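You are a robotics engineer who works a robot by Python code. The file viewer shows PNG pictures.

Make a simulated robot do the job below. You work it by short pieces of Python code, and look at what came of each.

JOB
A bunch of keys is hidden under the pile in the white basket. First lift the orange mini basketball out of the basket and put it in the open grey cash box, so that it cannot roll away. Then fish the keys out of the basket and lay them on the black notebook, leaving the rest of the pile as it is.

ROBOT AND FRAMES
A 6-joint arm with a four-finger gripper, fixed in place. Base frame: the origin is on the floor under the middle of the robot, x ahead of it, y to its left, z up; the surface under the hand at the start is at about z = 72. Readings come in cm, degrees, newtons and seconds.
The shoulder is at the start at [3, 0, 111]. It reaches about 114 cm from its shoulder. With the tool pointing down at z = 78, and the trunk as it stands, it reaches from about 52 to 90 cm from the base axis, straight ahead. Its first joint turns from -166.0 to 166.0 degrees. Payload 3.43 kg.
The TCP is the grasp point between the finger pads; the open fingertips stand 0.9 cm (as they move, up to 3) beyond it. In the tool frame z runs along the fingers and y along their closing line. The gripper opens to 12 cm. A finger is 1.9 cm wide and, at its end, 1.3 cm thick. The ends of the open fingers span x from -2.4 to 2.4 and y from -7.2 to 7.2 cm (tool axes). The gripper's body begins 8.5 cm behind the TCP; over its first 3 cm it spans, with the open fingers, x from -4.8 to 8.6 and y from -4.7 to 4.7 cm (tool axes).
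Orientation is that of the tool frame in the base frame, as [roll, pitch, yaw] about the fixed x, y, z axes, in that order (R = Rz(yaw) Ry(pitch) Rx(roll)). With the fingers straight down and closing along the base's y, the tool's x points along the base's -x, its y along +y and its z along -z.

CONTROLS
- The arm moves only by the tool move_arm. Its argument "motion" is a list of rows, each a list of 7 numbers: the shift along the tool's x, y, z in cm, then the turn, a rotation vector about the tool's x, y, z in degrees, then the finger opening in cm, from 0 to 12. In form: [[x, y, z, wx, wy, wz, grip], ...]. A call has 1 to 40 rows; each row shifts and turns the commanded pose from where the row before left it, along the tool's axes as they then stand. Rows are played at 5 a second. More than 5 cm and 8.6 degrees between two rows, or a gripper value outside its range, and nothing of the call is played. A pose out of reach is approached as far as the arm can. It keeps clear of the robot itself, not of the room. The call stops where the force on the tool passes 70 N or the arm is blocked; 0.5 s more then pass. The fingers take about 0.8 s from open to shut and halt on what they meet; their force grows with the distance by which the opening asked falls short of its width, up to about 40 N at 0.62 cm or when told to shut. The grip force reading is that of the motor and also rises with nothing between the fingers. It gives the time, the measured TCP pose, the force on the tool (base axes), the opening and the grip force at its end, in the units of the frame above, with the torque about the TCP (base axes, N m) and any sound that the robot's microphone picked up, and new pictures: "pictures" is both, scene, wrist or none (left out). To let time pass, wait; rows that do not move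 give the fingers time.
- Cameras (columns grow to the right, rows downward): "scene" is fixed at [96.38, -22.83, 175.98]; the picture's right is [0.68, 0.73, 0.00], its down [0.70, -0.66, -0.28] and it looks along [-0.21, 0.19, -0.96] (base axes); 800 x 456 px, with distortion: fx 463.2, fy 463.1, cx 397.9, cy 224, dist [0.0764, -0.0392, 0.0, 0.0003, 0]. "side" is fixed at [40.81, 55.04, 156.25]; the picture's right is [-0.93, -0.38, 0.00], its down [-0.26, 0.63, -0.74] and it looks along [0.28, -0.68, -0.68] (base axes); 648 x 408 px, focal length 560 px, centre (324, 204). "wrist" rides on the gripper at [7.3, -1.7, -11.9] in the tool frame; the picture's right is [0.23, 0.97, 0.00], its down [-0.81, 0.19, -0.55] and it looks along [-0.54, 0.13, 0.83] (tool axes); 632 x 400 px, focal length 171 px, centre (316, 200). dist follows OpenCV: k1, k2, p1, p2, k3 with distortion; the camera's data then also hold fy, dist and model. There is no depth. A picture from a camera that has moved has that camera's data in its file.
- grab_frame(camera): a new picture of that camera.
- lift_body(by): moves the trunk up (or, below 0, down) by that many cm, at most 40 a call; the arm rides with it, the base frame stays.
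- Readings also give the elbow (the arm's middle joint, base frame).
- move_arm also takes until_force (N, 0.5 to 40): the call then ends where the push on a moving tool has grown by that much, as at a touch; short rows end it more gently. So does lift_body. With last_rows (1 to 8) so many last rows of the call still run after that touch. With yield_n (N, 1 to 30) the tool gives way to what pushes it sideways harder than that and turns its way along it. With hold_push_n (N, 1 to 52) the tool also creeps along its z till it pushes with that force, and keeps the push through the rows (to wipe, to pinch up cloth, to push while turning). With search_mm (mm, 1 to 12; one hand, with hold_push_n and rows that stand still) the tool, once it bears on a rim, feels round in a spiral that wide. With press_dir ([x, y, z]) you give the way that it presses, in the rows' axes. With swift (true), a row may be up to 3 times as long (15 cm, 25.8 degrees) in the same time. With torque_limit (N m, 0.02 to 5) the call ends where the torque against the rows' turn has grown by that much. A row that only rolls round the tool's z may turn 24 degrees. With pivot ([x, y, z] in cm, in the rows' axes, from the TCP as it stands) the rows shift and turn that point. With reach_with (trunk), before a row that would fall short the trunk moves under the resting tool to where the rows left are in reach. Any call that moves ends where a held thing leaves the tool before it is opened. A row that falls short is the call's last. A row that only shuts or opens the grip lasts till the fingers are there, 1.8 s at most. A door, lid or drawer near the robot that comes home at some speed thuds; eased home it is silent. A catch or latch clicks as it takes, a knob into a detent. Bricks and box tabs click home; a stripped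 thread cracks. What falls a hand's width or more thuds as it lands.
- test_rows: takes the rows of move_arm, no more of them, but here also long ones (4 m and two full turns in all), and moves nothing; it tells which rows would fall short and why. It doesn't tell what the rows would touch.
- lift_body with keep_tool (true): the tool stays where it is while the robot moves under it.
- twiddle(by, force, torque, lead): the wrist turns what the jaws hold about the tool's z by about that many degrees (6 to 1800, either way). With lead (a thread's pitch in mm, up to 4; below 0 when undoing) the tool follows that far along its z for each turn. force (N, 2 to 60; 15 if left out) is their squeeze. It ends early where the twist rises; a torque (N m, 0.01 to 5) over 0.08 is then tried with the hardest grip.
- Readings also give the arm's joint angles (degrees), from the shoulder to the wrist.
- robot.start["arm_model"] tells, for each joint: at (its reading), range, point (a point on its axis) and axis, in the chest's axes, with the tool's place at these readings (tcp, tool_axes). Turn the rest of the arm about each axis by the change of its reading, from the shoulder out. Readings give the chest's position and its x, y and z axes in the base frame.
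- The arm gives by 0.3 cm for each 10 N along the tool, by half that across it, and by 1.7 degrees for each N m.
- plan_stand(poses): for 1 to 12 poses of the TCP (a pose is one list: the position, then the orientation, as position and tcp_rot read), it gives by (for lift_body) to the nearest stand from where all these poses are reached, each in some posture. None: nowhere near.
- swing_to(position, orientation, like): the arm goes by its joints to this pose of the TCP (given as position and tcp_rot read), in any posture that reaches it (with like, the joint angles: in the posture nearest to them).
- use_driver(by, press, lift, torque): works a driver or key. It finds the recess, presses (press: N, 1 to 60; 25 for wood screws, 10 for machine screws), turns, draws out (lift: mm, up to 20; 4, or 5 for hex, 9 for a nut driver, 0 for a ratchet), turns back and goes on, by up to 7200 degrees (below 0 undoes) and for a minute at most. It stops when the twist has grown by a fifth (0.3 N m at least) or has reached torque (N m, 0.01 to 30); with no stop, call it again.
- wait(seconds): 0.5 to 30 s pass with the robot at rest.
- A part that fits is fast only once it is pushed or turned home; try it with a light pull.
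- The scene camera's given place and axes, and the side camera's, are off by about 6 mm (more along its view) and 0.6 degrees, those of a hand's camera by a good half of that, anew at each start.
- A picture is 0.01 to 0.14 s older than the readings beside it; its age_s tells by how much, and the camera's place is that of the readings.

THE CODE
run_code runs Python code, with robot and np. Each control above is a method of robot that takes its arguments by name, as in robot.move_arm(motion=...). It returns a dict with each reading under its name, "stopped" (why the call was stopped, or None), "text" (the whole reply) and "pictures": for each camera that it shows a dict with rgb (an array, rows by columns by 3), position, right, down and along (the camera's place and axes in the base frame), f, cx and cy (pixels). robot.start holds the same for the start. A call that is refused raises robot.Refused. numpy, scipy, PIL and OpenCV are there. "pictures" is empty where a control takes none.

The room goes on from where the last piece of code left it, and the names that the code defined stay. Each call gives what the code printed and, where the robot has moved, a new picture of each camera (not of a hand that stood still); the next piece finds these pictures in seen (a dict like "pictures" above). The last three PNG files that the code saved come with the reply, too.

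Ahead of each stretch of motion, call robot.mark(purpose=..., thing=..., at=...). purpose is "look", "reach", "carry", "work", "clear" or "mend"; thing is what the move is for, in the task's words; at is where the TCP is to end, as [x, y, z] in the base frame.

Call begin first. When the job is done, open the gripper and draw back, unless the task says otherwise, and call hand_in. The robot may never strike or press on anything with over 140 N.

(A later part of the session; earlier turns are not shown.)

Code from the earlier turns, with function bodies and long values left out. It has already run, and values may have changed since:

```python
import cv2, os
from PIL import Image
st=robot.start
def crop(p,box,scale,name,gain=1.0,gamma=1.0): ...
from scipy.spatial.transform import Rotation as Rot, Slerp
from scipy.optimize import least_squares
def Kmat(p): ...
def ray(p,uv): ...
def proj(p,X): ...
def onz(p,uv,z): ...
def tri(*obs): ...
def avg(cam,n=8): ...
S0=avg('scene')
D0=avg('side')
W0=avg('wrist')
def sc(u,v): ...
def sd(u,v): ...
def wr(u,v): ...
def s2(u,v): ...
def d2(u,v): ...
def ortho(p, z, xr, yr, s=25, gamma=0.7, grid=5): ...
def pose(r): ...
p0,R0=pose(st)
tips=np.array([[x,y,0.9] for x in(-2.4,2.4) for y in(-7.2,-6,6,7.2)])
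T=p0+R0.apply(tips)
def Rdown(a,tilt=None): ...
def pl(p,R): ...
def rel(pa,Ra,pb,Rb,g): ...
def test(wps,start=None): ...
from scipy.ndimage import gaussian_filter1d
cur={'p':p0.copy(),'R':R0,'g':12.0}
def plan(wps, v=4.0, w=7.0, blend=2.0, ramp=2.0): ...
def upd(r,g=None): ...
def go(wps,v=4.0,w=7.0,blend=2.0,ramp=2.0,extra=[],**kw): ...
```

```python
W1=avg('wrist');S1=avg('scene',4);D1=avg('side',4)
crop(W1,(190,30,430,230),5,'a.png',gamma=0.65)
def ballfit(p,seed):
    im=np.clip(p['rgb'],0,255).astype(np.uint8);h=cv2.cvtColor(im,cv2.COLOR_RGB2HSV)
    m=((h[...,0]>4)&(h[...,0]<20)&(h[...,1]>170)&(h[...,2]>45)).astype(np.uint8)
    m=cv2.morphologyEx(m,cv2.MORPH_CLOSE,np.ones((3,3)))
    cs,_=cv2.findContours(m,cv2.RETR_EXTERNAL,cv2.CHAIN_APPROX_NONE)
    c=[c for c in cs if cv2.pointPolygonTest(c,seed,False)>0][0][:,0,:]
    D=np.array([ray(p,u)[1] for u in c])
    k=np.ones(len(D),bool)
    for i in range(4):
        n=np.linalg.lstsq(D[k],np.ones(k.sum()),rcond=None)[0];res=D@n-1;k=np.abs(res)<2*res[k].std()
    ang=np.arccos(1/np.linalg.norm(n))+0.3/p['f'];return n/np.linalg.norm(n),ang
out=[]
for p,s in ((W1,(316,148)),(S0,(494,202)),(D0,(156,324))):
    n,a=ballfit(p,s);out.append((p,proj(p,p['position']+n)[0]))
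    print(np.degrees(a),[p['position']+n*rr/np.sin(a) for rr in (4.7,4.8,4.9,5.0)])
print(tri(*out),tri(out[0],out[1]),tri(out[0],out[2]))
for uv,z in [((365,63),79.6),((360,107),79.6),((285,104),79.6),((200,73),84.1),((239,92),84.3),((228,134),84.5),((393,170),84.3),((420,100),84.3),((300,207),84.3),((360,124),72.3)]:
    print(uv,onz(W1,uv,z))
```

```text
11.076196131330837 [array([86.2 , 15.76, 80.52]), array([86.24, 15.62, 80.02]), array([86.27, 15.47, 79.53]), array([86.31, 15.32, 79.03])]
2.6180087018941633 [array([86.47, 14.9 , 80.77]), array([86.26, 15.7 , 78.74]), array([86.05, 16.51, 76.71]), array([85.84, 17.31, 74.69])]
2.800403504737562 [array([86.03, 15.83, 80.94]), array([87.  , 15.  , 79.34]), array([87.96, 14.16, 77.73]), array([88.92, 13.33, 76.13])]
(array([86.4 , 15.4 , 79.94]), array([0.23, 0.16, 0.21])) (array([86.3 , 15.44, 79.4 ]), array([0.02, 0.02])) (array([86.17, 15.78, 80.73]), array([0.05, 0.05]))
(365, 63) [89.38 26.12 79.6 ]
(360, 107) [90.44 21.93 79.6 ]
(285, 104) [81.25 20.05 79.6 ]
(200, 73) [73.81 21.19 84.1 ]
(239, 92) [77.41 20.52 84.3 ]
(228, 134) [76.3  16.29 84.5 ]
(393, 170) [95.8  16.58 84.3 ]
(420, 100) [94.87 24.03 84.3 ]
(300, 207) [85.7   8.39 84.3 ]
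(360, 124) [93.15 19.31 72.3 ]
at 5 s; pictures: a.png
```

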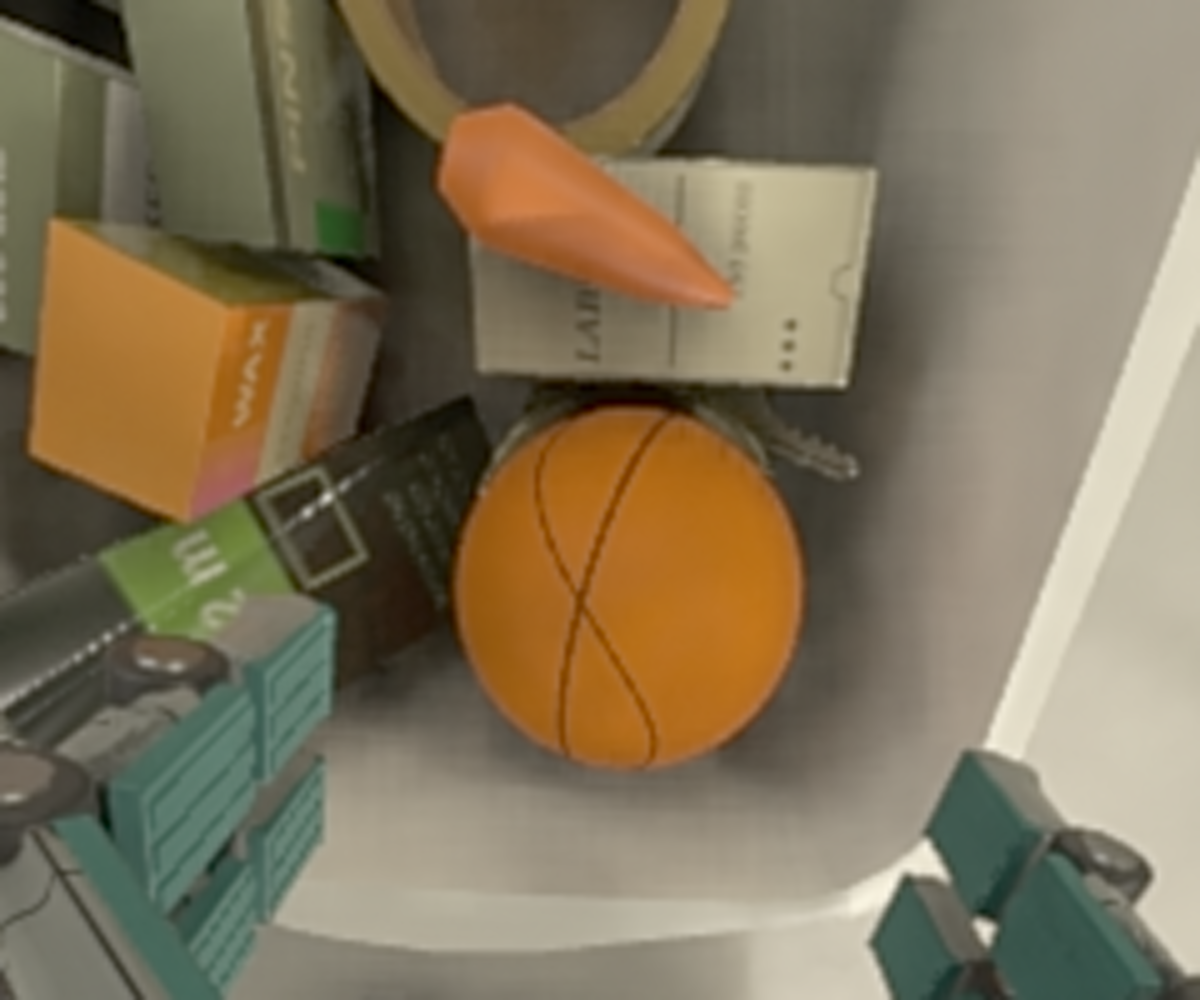

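```python
robot.mark(purpose='reach',thing='orange mini basketball',at=[86.3,15.5,79.9])
r=go([([86.3,15.5,79.9],Rdown(0),11.2)],v=2.2)
if r['stopped'] is None and np.linalg.norm(r['contact_force'])<4:
    r=robot.move_arm(motion=[[0,0,0,0,0,0,10.2],[0,0,0,0,0,0,9.1],[0,0,0,0,0,0,9.1]]);upd(r,9.1)
```

```text
time_s: 6.8
position: [86.26, 15.42, 80.13]
tcp_rot: [179.9, 0.6, 90.2]
contact_force: [-0.9, -0.1, 0.2]
wrist_torque: [-0.05, -0.04, 0.04]
gripper_width: 11.1
gripper_force: 0.1
joint angles: [-10.7, 74.2, 0.0, 117.0, -0.5, 89.7, 100.5]
elbow: [42.45, 7.38, 122.35]
joints allow a turn about the tool's z of: [70.0, -270.0]
trunk travel left (down, up): [-9.7, 44.3]
chest position: [0.43, 0.15, 111.02]
chest axes: [[1.0, 0.0, -0.0045], [0.0, 1.0, -0.0014], [0.0045, 0.0014, 1.0]]
time_s: 8.0
position: [86.41, 15.34, 80.15]
tcp_rot: [-179.7, 0.1, 90.1]
contact_force: [-1.3, -1.1, 2.1]
mean force: [-0.2, 0.26, 0.35]
wrist_torque: [0.0, 0.02, 0.02]
gripper_width: 9.29
gripper_force: 4.9
joint angles: [-10.5, 74.4, 0.0, 116.7, -0.1, 90.0, 100.4]
elbow: [42.28, 7.42, 122.07]
joints allow a turn about the tool's z of: [70.0, -270.0]
trunk travel left (down, up): [-9.7, 44.3]
chest position: [0.42, 0.14, 111.02]
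chest axes: [[1.0, 0.0, -0.0044], [0.0, 1.0, -0.0013], [0.0044, 0.0013, 1.0]]
at 8 s; pictures: scene, wrist, side
```

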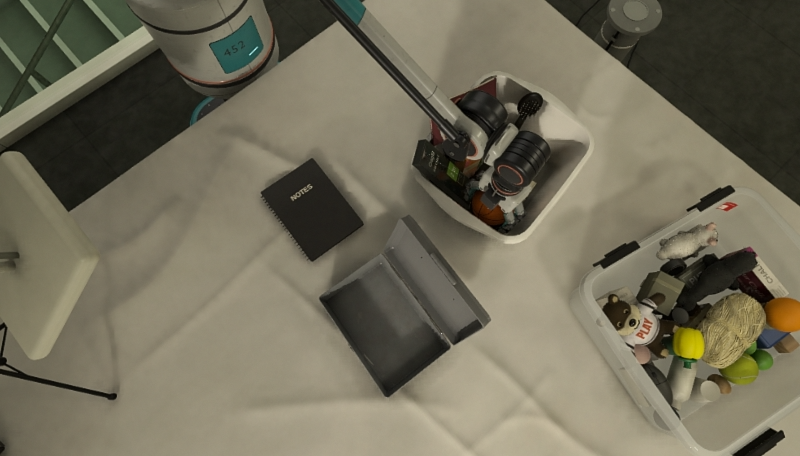

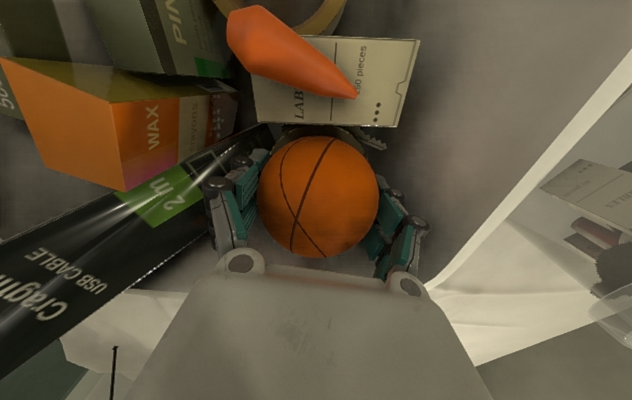

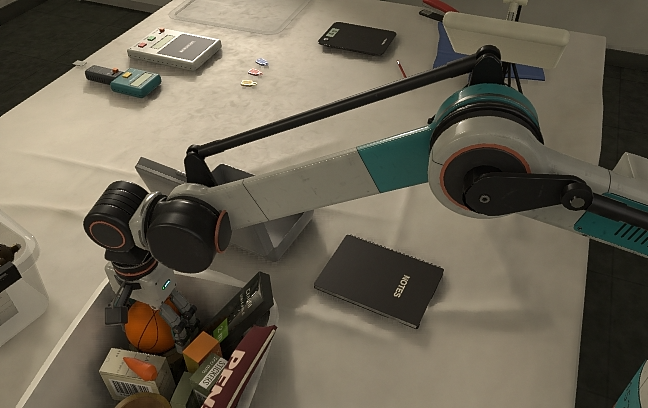

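```python
W2=avg('wrist',6)
r=robot.move_arm(motion=[[0,0,0,0,0,0,8.7]]);upd(r,8.7)
if r['gripper_force']>9 and r['gripper_width']>8.8:
    robot.mark(purpose='carry',thing='orange mini basketball',at=[86,-20,76.8])
    wps=[([86.3,15.2,94],Rdown(0),8.7),([85.5,7,102],Rdown(-1),8.7),([85,-14,102],Rdown(-5),8.7),([85.6,-20.2,96],Rdown(-7),8.7),([86,-20.2,85],Rdown(-7),8.7)]
    print(plan(wps,v=3.6)[1])
    r=go(wps,v=3.6,ramp=3)
```

```text
time_s: 9.0
position: [86.44, 15.34, 80.15]
tcp_rot: [-179.8, -0.1, 90.1]
contact_force: [-0.7, -0.2, 2.5]
mean force: [-0.21, -0.09, 2.54]
wrist_torque: [-0.02, 0.04, 0.0]
gripper_width: 9.29
gripper_force: 23.6
joint angles: [-10.4, 74.4, 0.0, 116.8, 0.1, 89.8, 100.3]
elbow: [42.28, 7.42, 122.07]
joints allow a turn about the tool's z of: [70.0, -270.0]
trunk travel left (down, up): [-9.7, 44.3]
chest position: [0.41, 0.13, 111.02]
chest axes: [[1.0, 0.0, -0.0043], [0.0, 1.0, -0.0013], [0.0043, 0.0013, 1.0]]
[[ 86.43  15.33  81.31]
 [ 86.4   15.3   83.62]
 [ 86.37  15.27  87.1 ]
 [ 86.33  15.21  90.56]
 [ 86.25  14.62  93.79]
 [ 86.05  12.67  96.44]
 [ 85.81  10.21  98.86]
 [ 85.59   7.62 101.02]
 [ 85.45   4.52 101.93]
 [ 85.36   1.07 102.  ]
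 [ 85.28  -2.4  102.  ]
 [ 85.19  -5.87 102.  ]
 [ 85.11  -9.34 102.  ]
 [ 85.06 -12.72 101.76]
 [ 85.17 -15.6  100.33]
 [ 85.4  -18.08  97.98]
 [ 85.6  -19.81  95.25]
 [ 85.75 -20.19  91.94]
 [ 85.87 -20.2   88.47]
 [ 85.96 -20.2   86.16]
 [ 86.   -20.2   85.  ]]
time_s: 15.2
position: [85.83, -20.02, 85.11]
tcp_rot: [179.8, 0.4, 83.1]
contact_force: [-0.7, 0.2, -0.4]
wrist_torque: [-0.01, 0.02, -0.01]
gripper_width: 9.29
gripper_force: 24.0
joint angles: [13.6, 70.6, 0.0, 113.0, -0.3, 89.5, 83.4]
elbow: [41.39, -9.24, 124.9]
joints allow a turn about the tool's z of: [80.0, -250.0]
trunk travel left (down, up): [-9.7, 44.3]
chest position: [0.52, -0.16, 110.99]
chest axes: [[1.0, 0.0, -0.0046], [0.0, 1.0, 0.0004], [0.0046, -0.0004, 1.0]]
at 15 s; pictures: scene, wrist, side
```

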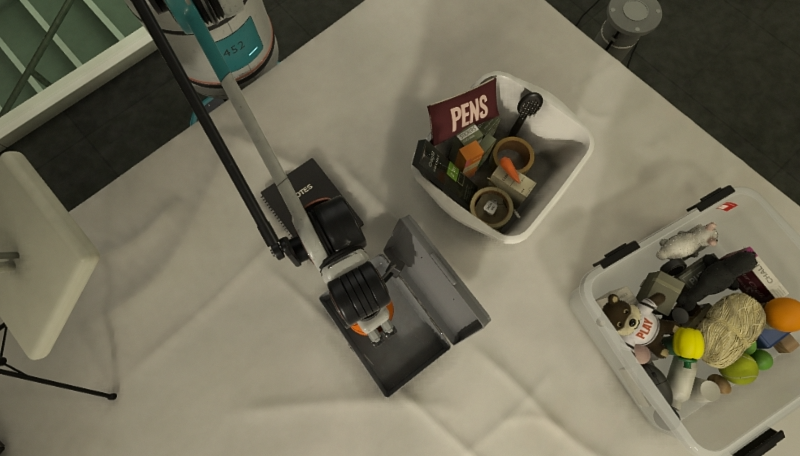

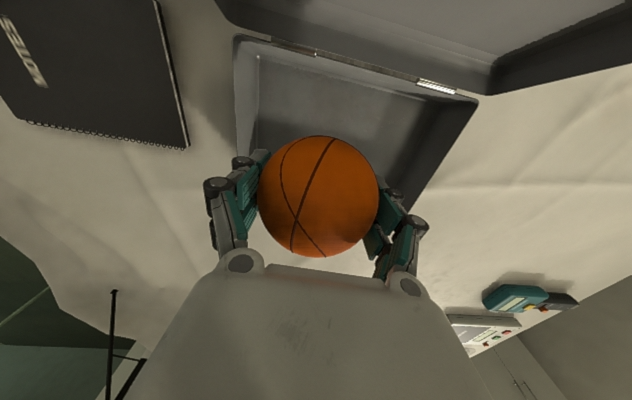

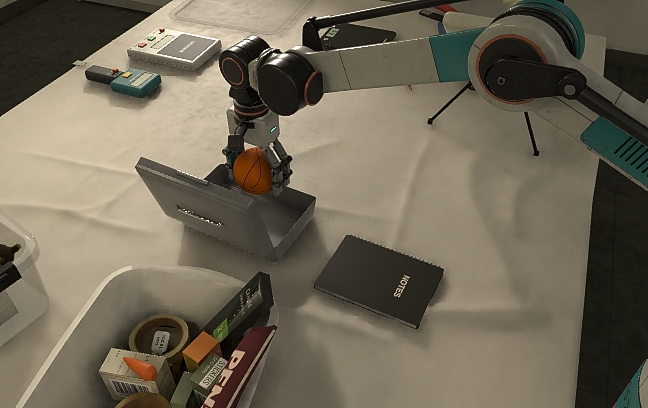

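```python
w=seen['wrist']
print(onz(w,(235,36),76.5),onz(w,(478,102),76.5))
r=go([([86,-20,78.5],Rdown(-7),8.7)],v=2.5,ramp=1)
r=go([([86,-20,75.0],Rdown(-7),8.7)],v=0.4,ramp=0,until_force=3)
S2=avg('scene',12);D2=avg('side',12)
crop(S2,(455,165,545,245),12,'a.png',gamma=0.55)
crop(D2,(95,295,225,405),9,'b.png',gamma=0.55)
crop(W2,(250,100,420,190),7,'c.png',gamma=0.5)
```

```text
[77.55 -9.71 76.5 ] [101.97 -12.08  76.5 ]
time_s: 16.4
position: [86.14, -19.9, 78.6]
tcp_rot: [-180.0, -0.3, 83.0]
contact_force: [0.3, -0.4, -0.5]
wrist_torque: [-0.01, -0.02, -0.02]
gripper_width: 9.29
gripper_force: 22.8
joint angles: [13.7, 77.0, 0.0, 116.4, 0.4, 89.7, 83.3]
elbow: [42.32, -9.57, 120.64]
joints allow a turn about the tool's z of: [80.0, -250.0]
trunk travel left (down, up): [-9.7, 44.3]
chest position: [0.55, -0.17, 110.99]
chest axes: [[1.0, 0.0, -0.0048], [0.0, 1.0, 0.0005], [0.0048, -0.0005, 1.0]]
time_s: 18.5
position: [86.02, -20.1, 76.36]
tcp_rot: [179.9, -0.3, 83.0]
contact_force: [0.3, -0.9, -0.3]
wrist_torque: [-0.01, 0.0, -0.01]
gripper_width: 9.29
gripper_force: 24.2
joint angles: [13.7, 79.2, 0.0, 117.5, 0.4, 89.7, 83.2]
elbow: [42.78, -9.64, 118.8]
joints allow a turn about the tool's z of: [80.0, -250.0]
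trunk travel left (down, up): [-9.7, 44.3]
chest position: [0.54, -0.17, 110.99]
chest axes: [[1.0, 0.0, -0.0046], [0.0, 1.0, 0.0004], [0.0046, -0.0004, 1.0]]
stopped in row 8: the force on the tool changed by as much as was asked; the commanded pose now lies on the row's line, as far along as the tool got
at 18 s; pictures: scene, wrist, side, a.png, b.png, c.png
```

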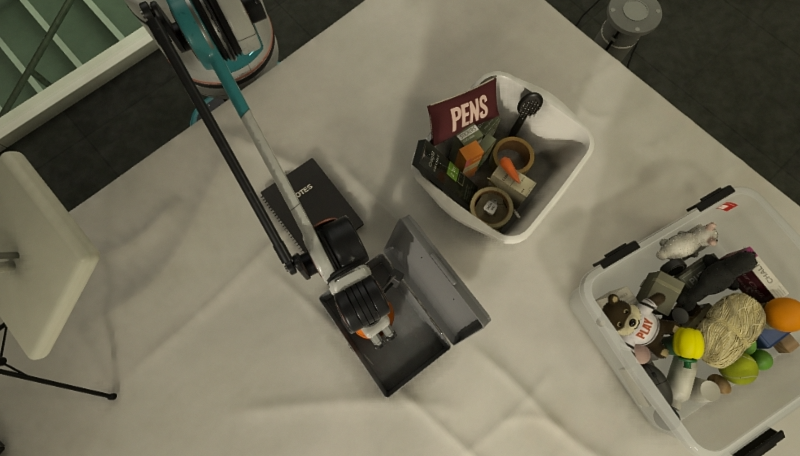

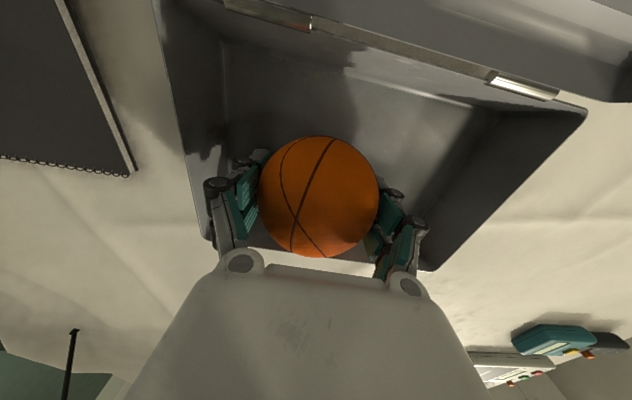

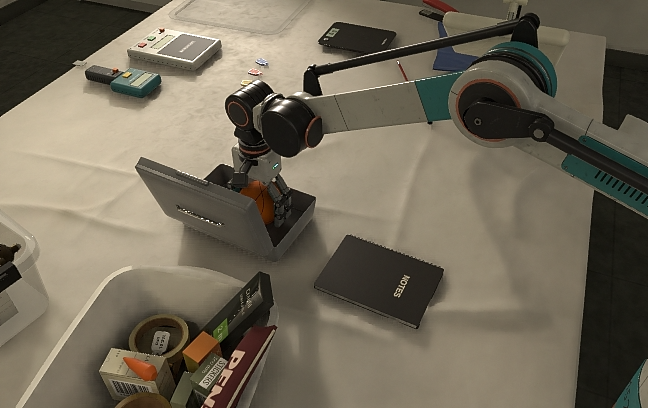

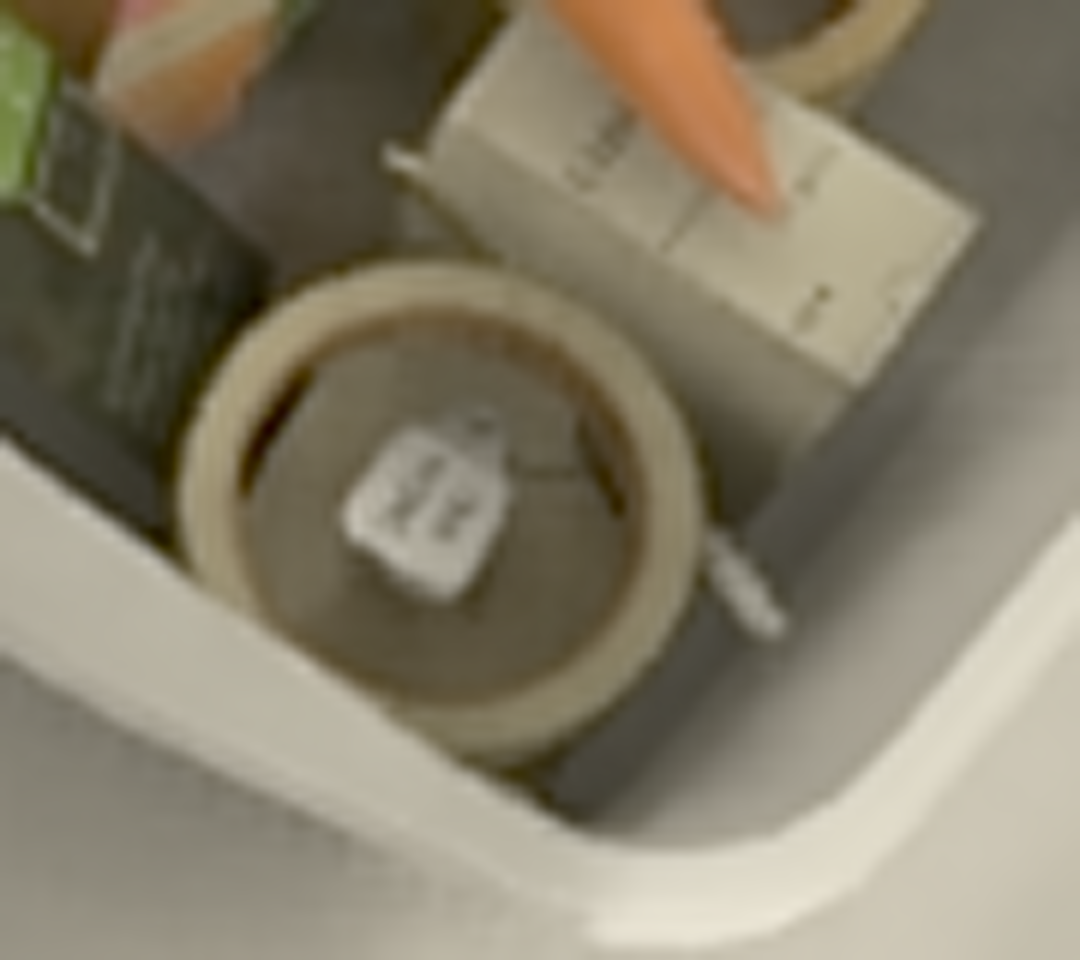

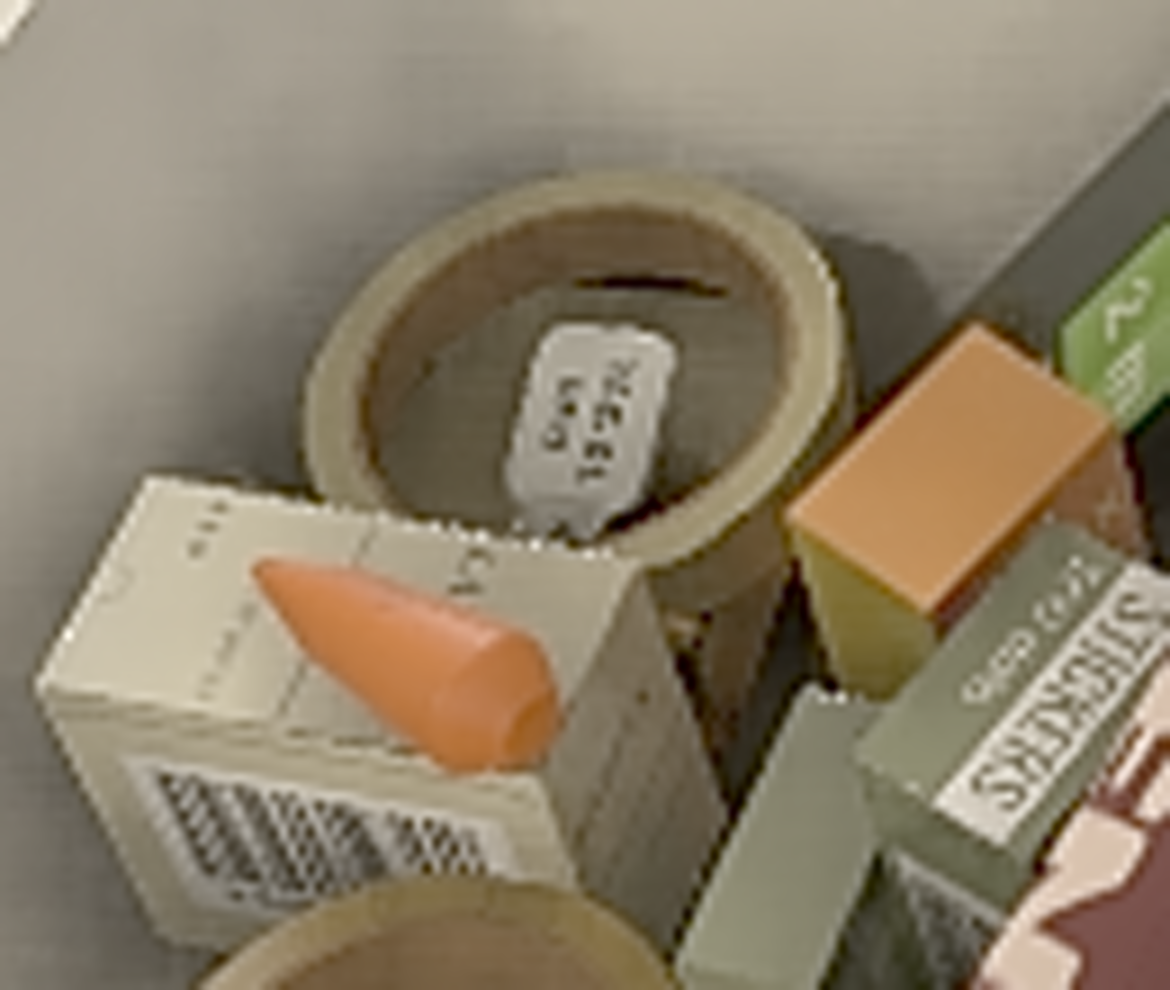

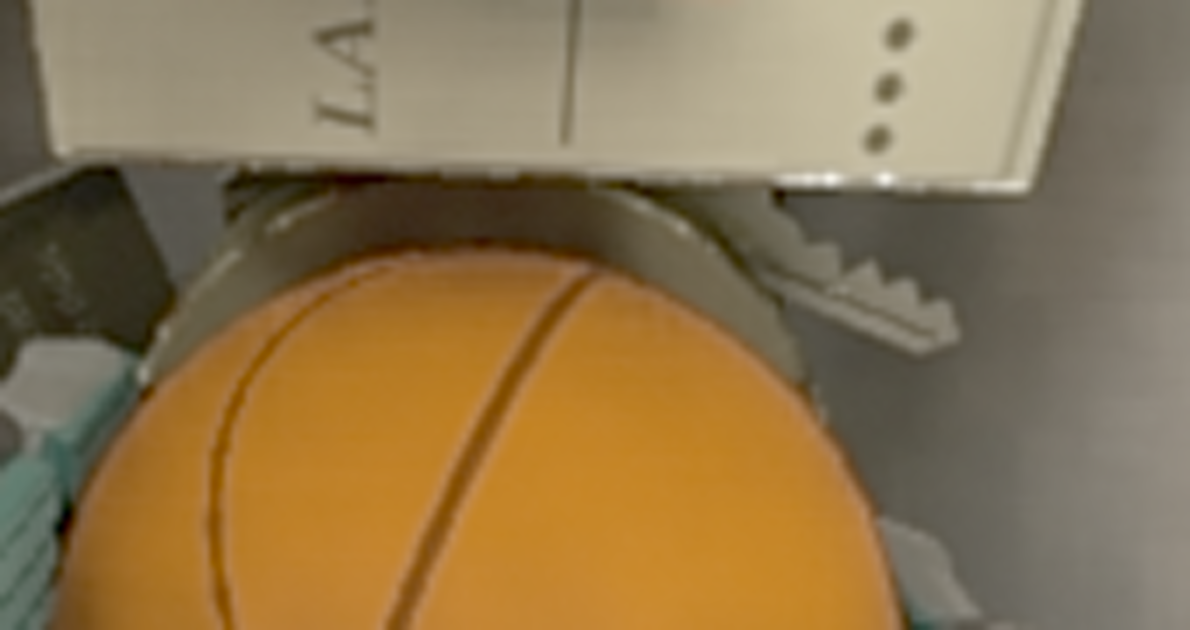

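```python
def s3(u,v): return (455+(u+.5)/12-.5,165+(v+.5)/12-.5)
def d3(u,v): return (95+(u+.5)/9-.5,295+(v+.5)/9-.5)
def w2(u,v): return (250+(u+.5)/7-.5,100+(v+.5)/7-.5)
def w1(u,v): return (190+(u+.5)/5-.5,30+(v+.5)/5-.5)
print('tag c',tri((S2,s3(428,505)),(D2,d3(590,420))))
print('tag c1',tri((S2,s3(345,510)),(D2,d3(672,340))))
print('tag c2',tri((S2,s3(450,598)),(D2,d3(548,325))))
print('tag hole',tri((S2,s3(482,428)),(D2,d3(560,530))))
print('key tip',tri((S2,s3(780,630)),(W2,w2(945,340)),(W1,w1(855,470))))
def fitcirc(obs,x0):
    def f(x):
        c=x[:3];n=np.array([x[3],x[4],1.]);n/=np.linalg.norm(n);res=[]
        for p,uv in obs:
            o,d=ray(p,uv);X=o+d*((c-o)@n)/(d@n);res.append(np.linalg.norm(X-c)-x[5])
        return res
    s=least_squares(f,x0);return s.x,np.std(s.fun)
obs=[(S2,s3(*u)) for u in [(178,495),(240,335),(420,258),(610,320),(700,500),(640,670),(490,752),(210,605)]]+[(D2,d3(*u)) for u in [(303,430),(350,320),(470,212),(620,170),(770,205),(843,320),(800,450),(690,555)]]
print(fitcirc(obs,[86,15,77,0,0,4.8]))
crop(S2,(465,175,530,235),16,'a.png',gamma=0.8,gain=2.4)
crop(D2,(120,305,200,380),14,'b.png',gamma=0.8,gain=2.4)
crop(W1,(270,90,380,150),10,'c.png',gamma=0.8,gain=2.4)
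```

```text
tag c (array([86.31, 15.7 , 75.53]), array([0.17, 0.17]))
tag c1 (array([85.39, 14.12, 76.47]), array([0.14, 0.14]))
tag c2 (array([87.94, 14.48, 76.05]), array([0.19, 0.19]))
tag hole (array([85.83, 17.71, 75.03]), array([0.08, 0.08]))
key tip (array([92.61, 19.38, 74.17]), array([0.35, 0.18, 0.22]))
(array([86.5 , 15.45, 76.64,  0.02, -0.07,  4.83]), np.float64(0.12160980538769883))
at 18 s; pictures: a.png, b.png, c.png
```

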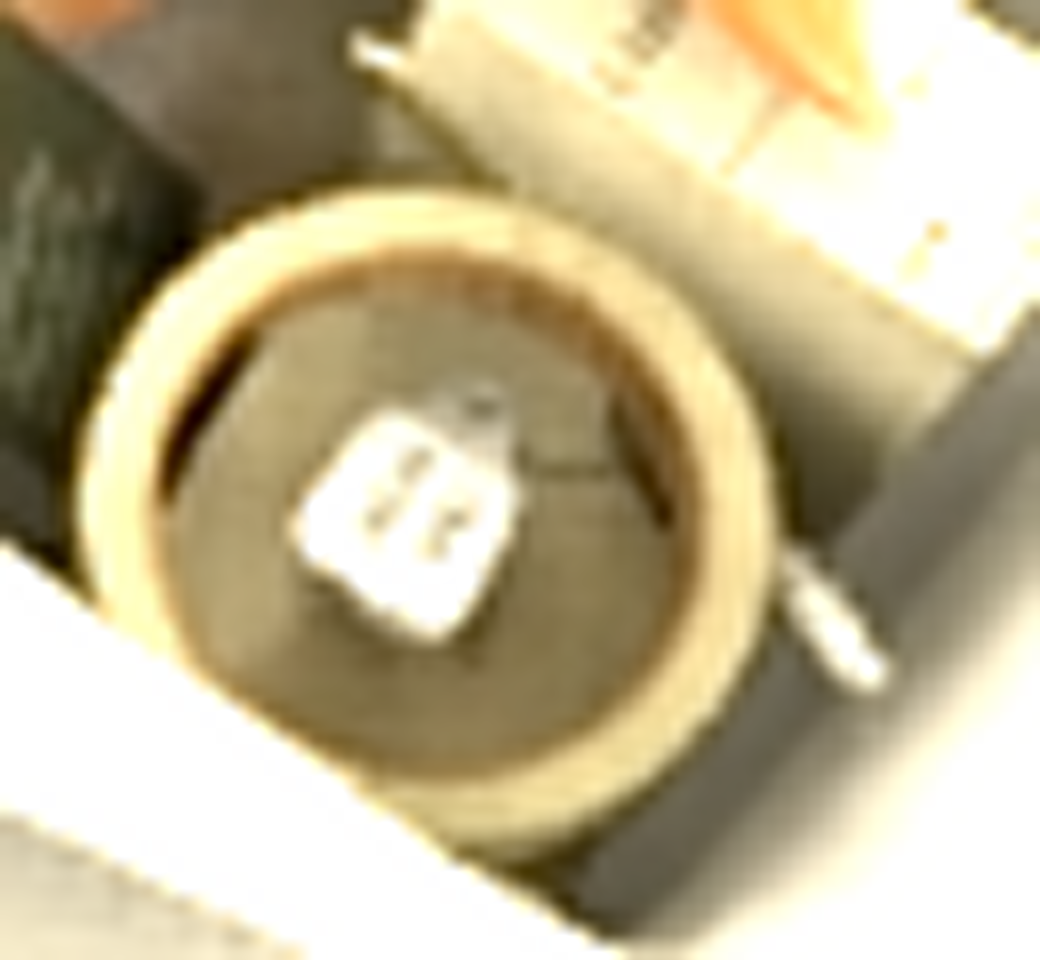

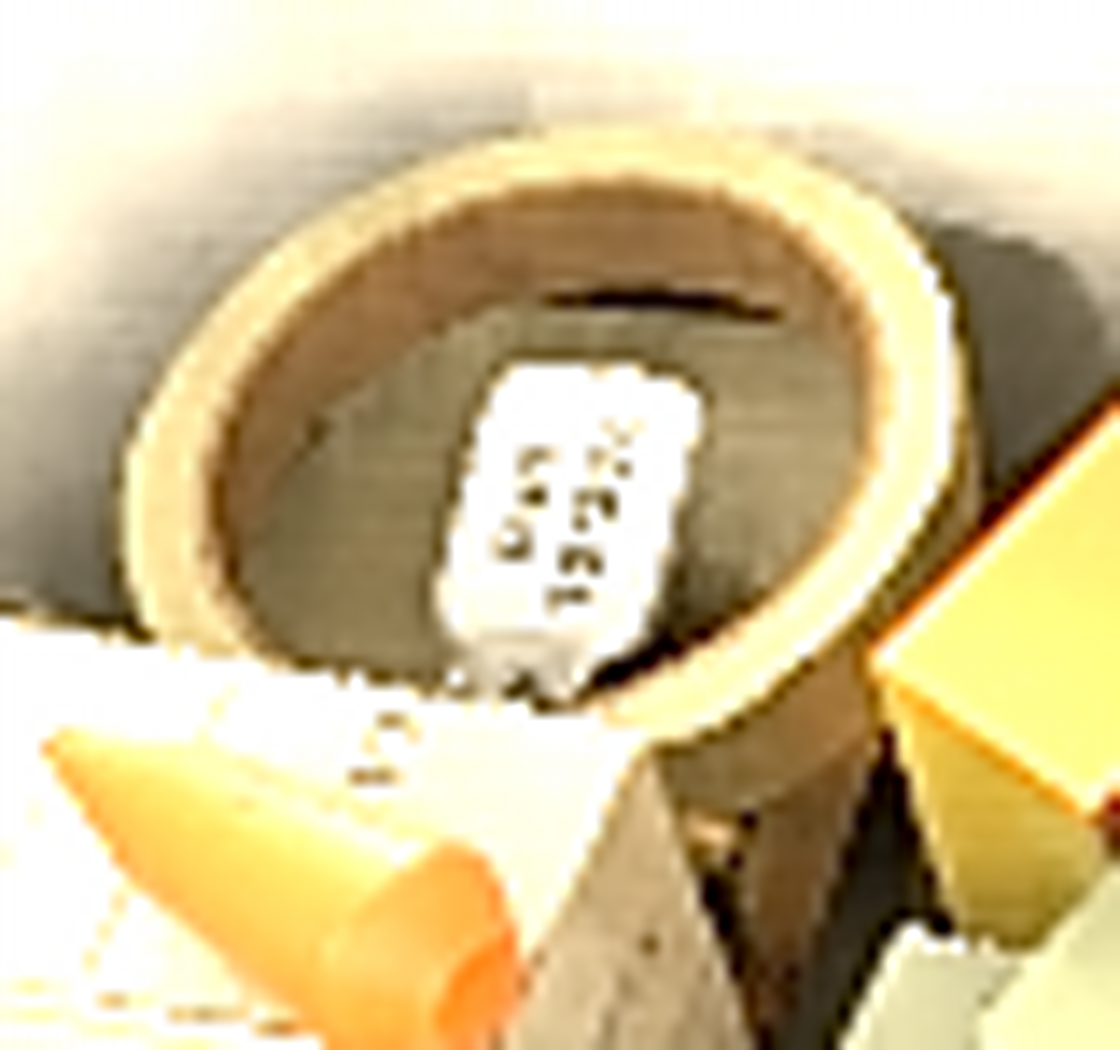

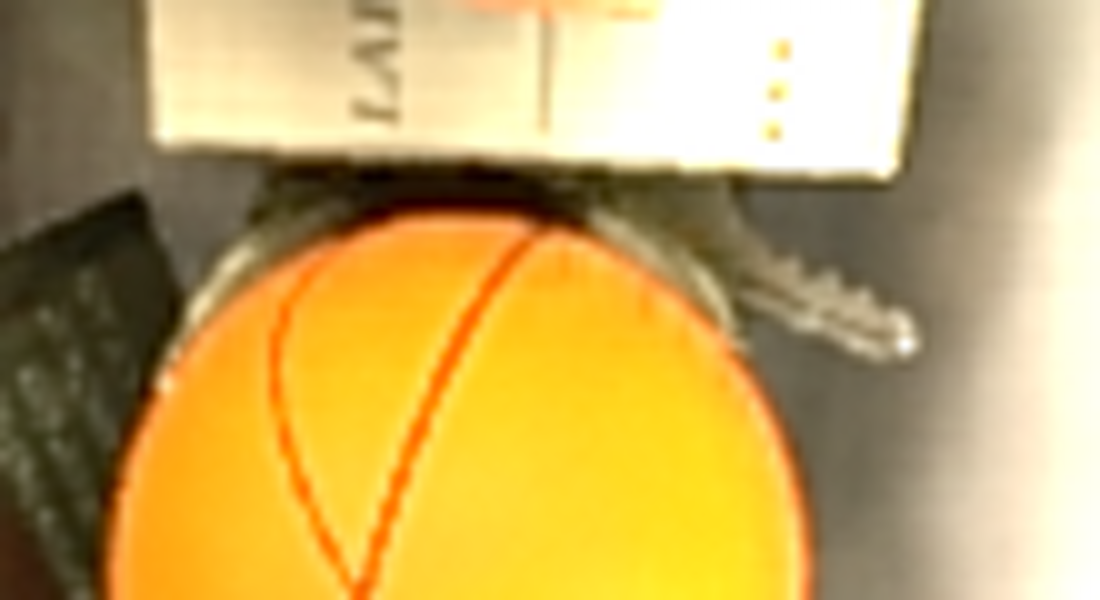

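```python
robot.mark(purpose='clear',thing='orange mini basketball',at=[85.8,-20,88])
r=robot.move_arm(motion=[[0,0,0,0,0,0,11.0]]);upd(r,11.0)
r=go([([85.9,-20.1,86],Rdown(-7),11)],v=3.0,ramp=1)
robot.mark(purpose='reach',thing='bunch of keys',at=[86.4,12,88])
wps=[([85.6,-19.5,94],Rdown(-7),11),([85.3,-13,99.5],Rdown(-4),11),([85.6,2,99.5],Rdown(2),11),([86.4,12,88],Rdown(6),11)]
r=go(wps,v=3.8,ramp=2)
W3=avg('wrist',12)
crop(W3,(240,40,400,170),8,'a.png',gamma=0.6,gain=1.2)
```

```text
time_s: 19.2
position: [86.04, -20.07, 76.39]
tcp_rot: [179.9, 0.3, 83.0]
contact_force: [0.3, -0.6, -0.3]
mean force: [-0.06, -0.08, -0.25]
wrist_torque: [-0.03, -0.02, -0.03]
gripper_width: 11.01
gripper_force: 0.0
joint angles: [13.5, 79.1, 0.0, 117.5, -0.3, 89.6, 83.5]
elbow: [42.69, -9.47, 118.78]
joints allow a turn about the tool's z of: [80.0, -250.0]
trunk travel left (down, up): [-9.7, 44.3]
chest position: [0.53, -0.17, 110.99]
chest axes: [[1.0, 0.0, -0.0046], [0.0, 1.0, 0.0005], [0.0046, -0.0005, 1.0]]
time_s: 20.6
position: [85.71, -20.09, 86.05]
tcp_rot: [-179.9, -0.4, 83.0]
contact_force: [-0.6, 0.4, 0.1]
wrist_torque: [0.01, 0.0, 0.0]
gripper_width: 11.01
gripper_force: 0.1
joint angles: [13.8, 70.2, 0.0, 111.9, 0.4, 89.9, 83.2]
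elbow: [40.89, -9.34, 125.28]
joints allow a turn about the tool's z of: [80.0, -250.0]
trunk travel left (down, up): [-9.7, 44.3]
chest position: [0.51, -0.17, 110.99]
chest axes: [[1.0, 0.0, -0.0045], [0.0, 1.0, 0.0004], [0.0045, -0.0004, 1.0]]
time_s: 24.6
position: [86.68, 11.89, 87.87]
tcp_rot: [179.9, 0.5, 95.5]
contact_force: [-0.6, 0.0, -0.2]
wrist_torque: [0.02, 0.01, 0.01]
gripper_width: 11.01
gripper_force: 0.1
joint angles: [-8.2, 67.2, 0.0, 112.2, -0.5, 89.7, 92.7]
elbow: [40.96, 5.36, 127.15]
joints allow a turn about the tool's z of: [80.0, -260.0]
trunk travel left (down, up): [-9.7, 44.3]
chest position: [0.55, 0.15, 110.98]
chest axes: [[1.0, 0.0001, -0.0046], [-0.0001, 1.0, -0.0011], [0.0046, 0.0011, 1.0]]
at 25 s; pictures: scene, wrist, side, a.png
```

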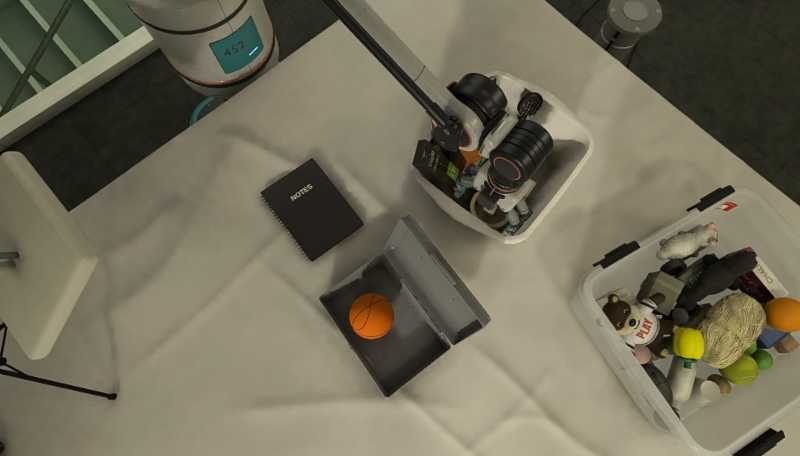

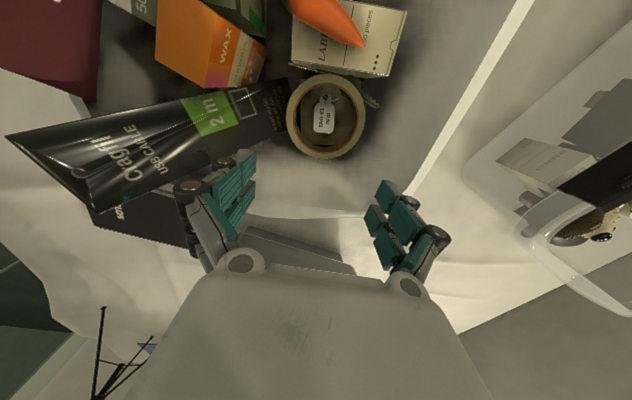

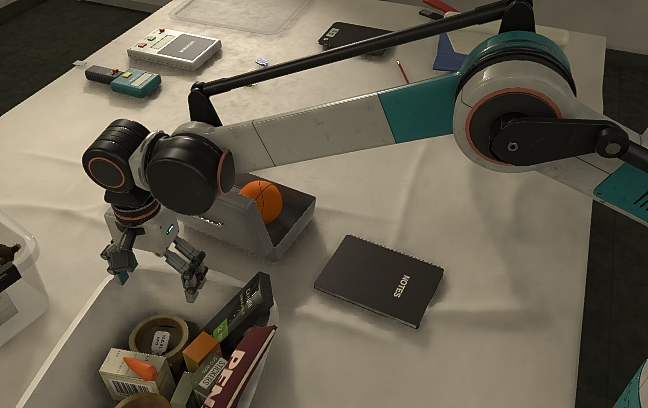

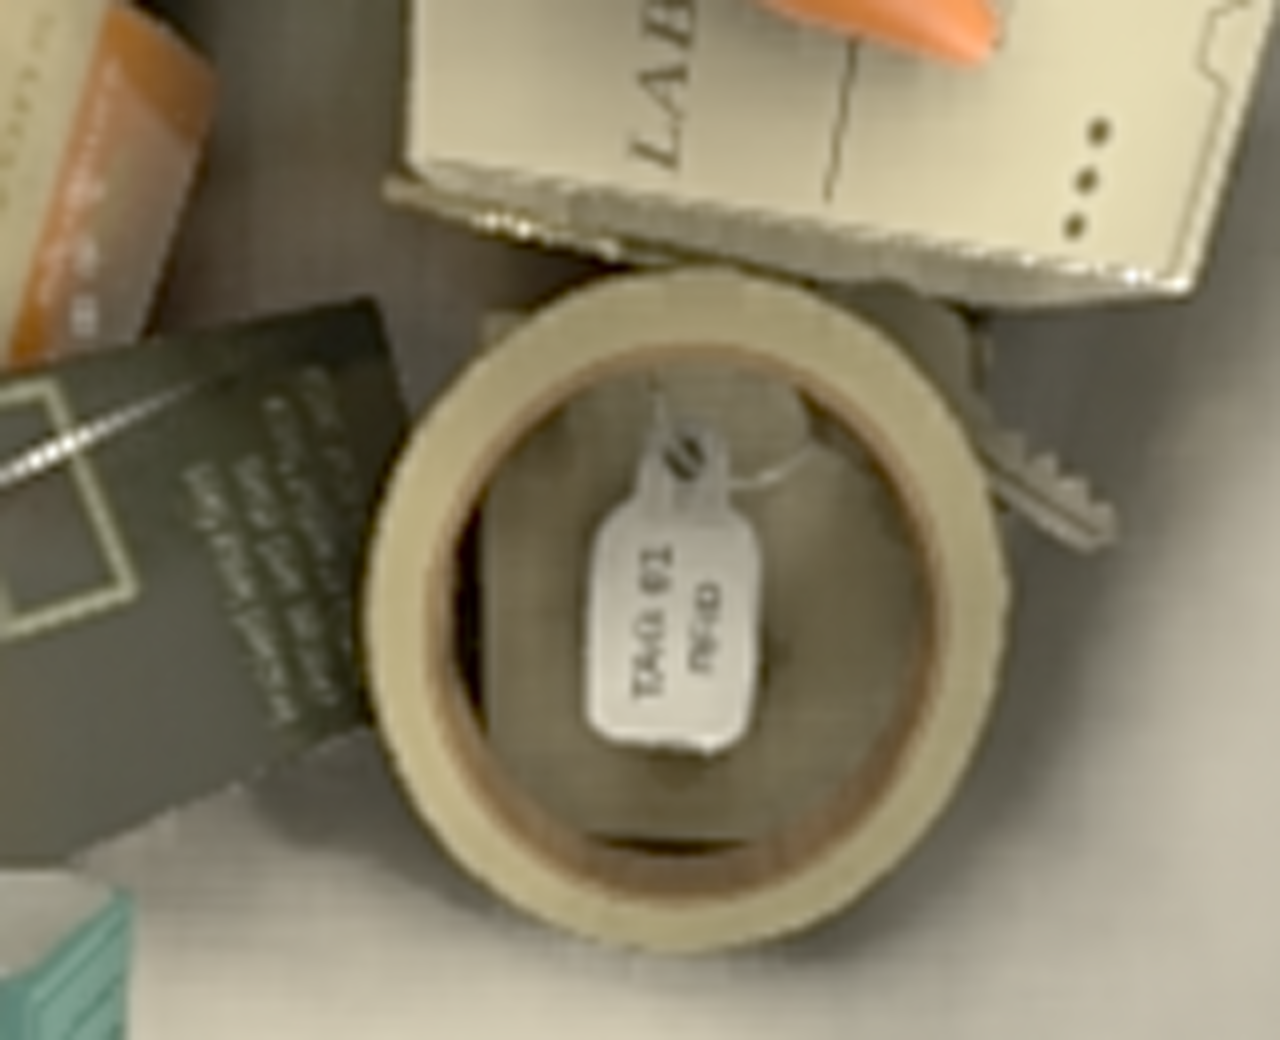

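```python
def w3(u,v): return (240+(u+.5)/8-.5,40+(v+.5)/8-.5)
W3=avg('wrist',30)
print('tag c',tri((S2,s3(428,510)),(D2,d3(590,420)),(W3,w3(673,625))))
print('tag c1',tri((S2,s3(345,510)),(D2,d3(670,343)),(W3,w3(594,733))))
print('tag c2',tri((S2,s3(450,598)),(D2,d3(550,327)),(W3,w3(738,740))))
print('tag hole',tri((S2,s3(482,428)),(D2,d3(560,530)),(W3,w3(685,458))))
print('key tip',tri((S2,s3(780,630)),(W2,w2(945,340)),(W1,w1(855,470)),(W3,w3(1110,540))))
print('key2 tip',tri((S2,s3(386,153)),(W3,w3(385,185))))
print('block corner',tri((S2,s3(400,200)),(W3,w3(483,315))))
obs2=obs+[(W3,w3(*u)) for u in [(364,620),(420,420),(540,310),(700,266),(860,318),(970,440),(1008,600),(960,790),(830,910),(670,952),(520,905),(410,790)]]
print(fitcirc(obs2,[86,15,77,0,0,4.8]))
for z in (74,75,76):
    print(z,[onz(W3,w3(*u),z)[:2] for u in [(587,620),(760,630),(668,750),(685,458),(483,315),(487,730),(600,838),(750,843),(985,320)]])
def stretch(p,box,scale,name,lo,hi,g=0.8):
    x0,y0,x1,y1=box;c=np.array(p['rgb'],np.float32)[y0:y1,x0:x1]
    c=cv2.resize(c,None,fx=scale,fy=scale,interpolation=cv2.INTER_LANCZOS4)
    Image.fromarray((np.clip((c-lo)/(hi-lo),0,1)**g*255).astype(np.uint8)).save(name)
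stretch(W3,(280,50,390,165),10,'a.png',10,100)
Image.fromarray(np.hstack([ortho(p,74.3,(78,95),(8,25),s=32,gamma=0.55,grid=2) for p in (W3,S2,D2)])).save('b.png')
Image.fromarray(np.hstack([ortho(p,75.5,(78,95),(8,25),s=32,gamma=0.55,grid=2) for p in (W3,S2,D2)])).save('c.png')
```

```text
tag c (array([86.36, 15.85, 75.35]), array([0.29, 0.2 , 0.33]))
tag c1 (array([85.48, 14.23, 76.32]), array([0.27, 0.1 , 0.21]))
tag c2 (array([87.92, 14.66, 75.89]), array([0.28, 0.21, 0.31]))
tag hole (array([85.78, 17.97, 75.  ]), array([0.28, 0.22, 0.44]))
key tip (array([92.65, 19.43, 74.22]), array([0.41, 0.13, 0.17, 0.19]))
key2 tip (array([80.69, 20.11, 75.72]), array([0., 0.]))
block corner (array([82.1 , 19.1 , 77.02]), array([0.36, 0.36]))
(array([86.55, 15.72, 76.55,  0.02, -0.05,  4.9 ]), np.float64(0.2062933079517402))
74 [array([85.05, 15.61]), array([87.9 , 16.42]), array([87.09, 14.07]), array([85.8 , 18.37]), array([82.22, 19.13]), array([83.93, 13.35]), array([86.44, 12.2 ]), array([89.1 , 13.02]), array([89.52, 21.56])]
75 [array([85.03, 15.76]), array([87.76, 16.54]), array([86.98, 14.28]), array([85.75, 18.41]), array([82.3 , 19.14]), array([83.94, 13.58]), array([86.35, 12.48]), array([88.92, 13.26]), array([89.31, 21.47])]
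76 [array([85. , 15.9]), array([87.62, 16.65]), array([86.88, 14.48]), array([85.69, 18.44]), array([82.38, 19.14]), array([83.96, 13.81]), array([86.27, 12.75]), array([88.73, 13.5 ]), array([89.11, 21.38])]
at 25 s; pictures: a.png, b.png, c.png
```

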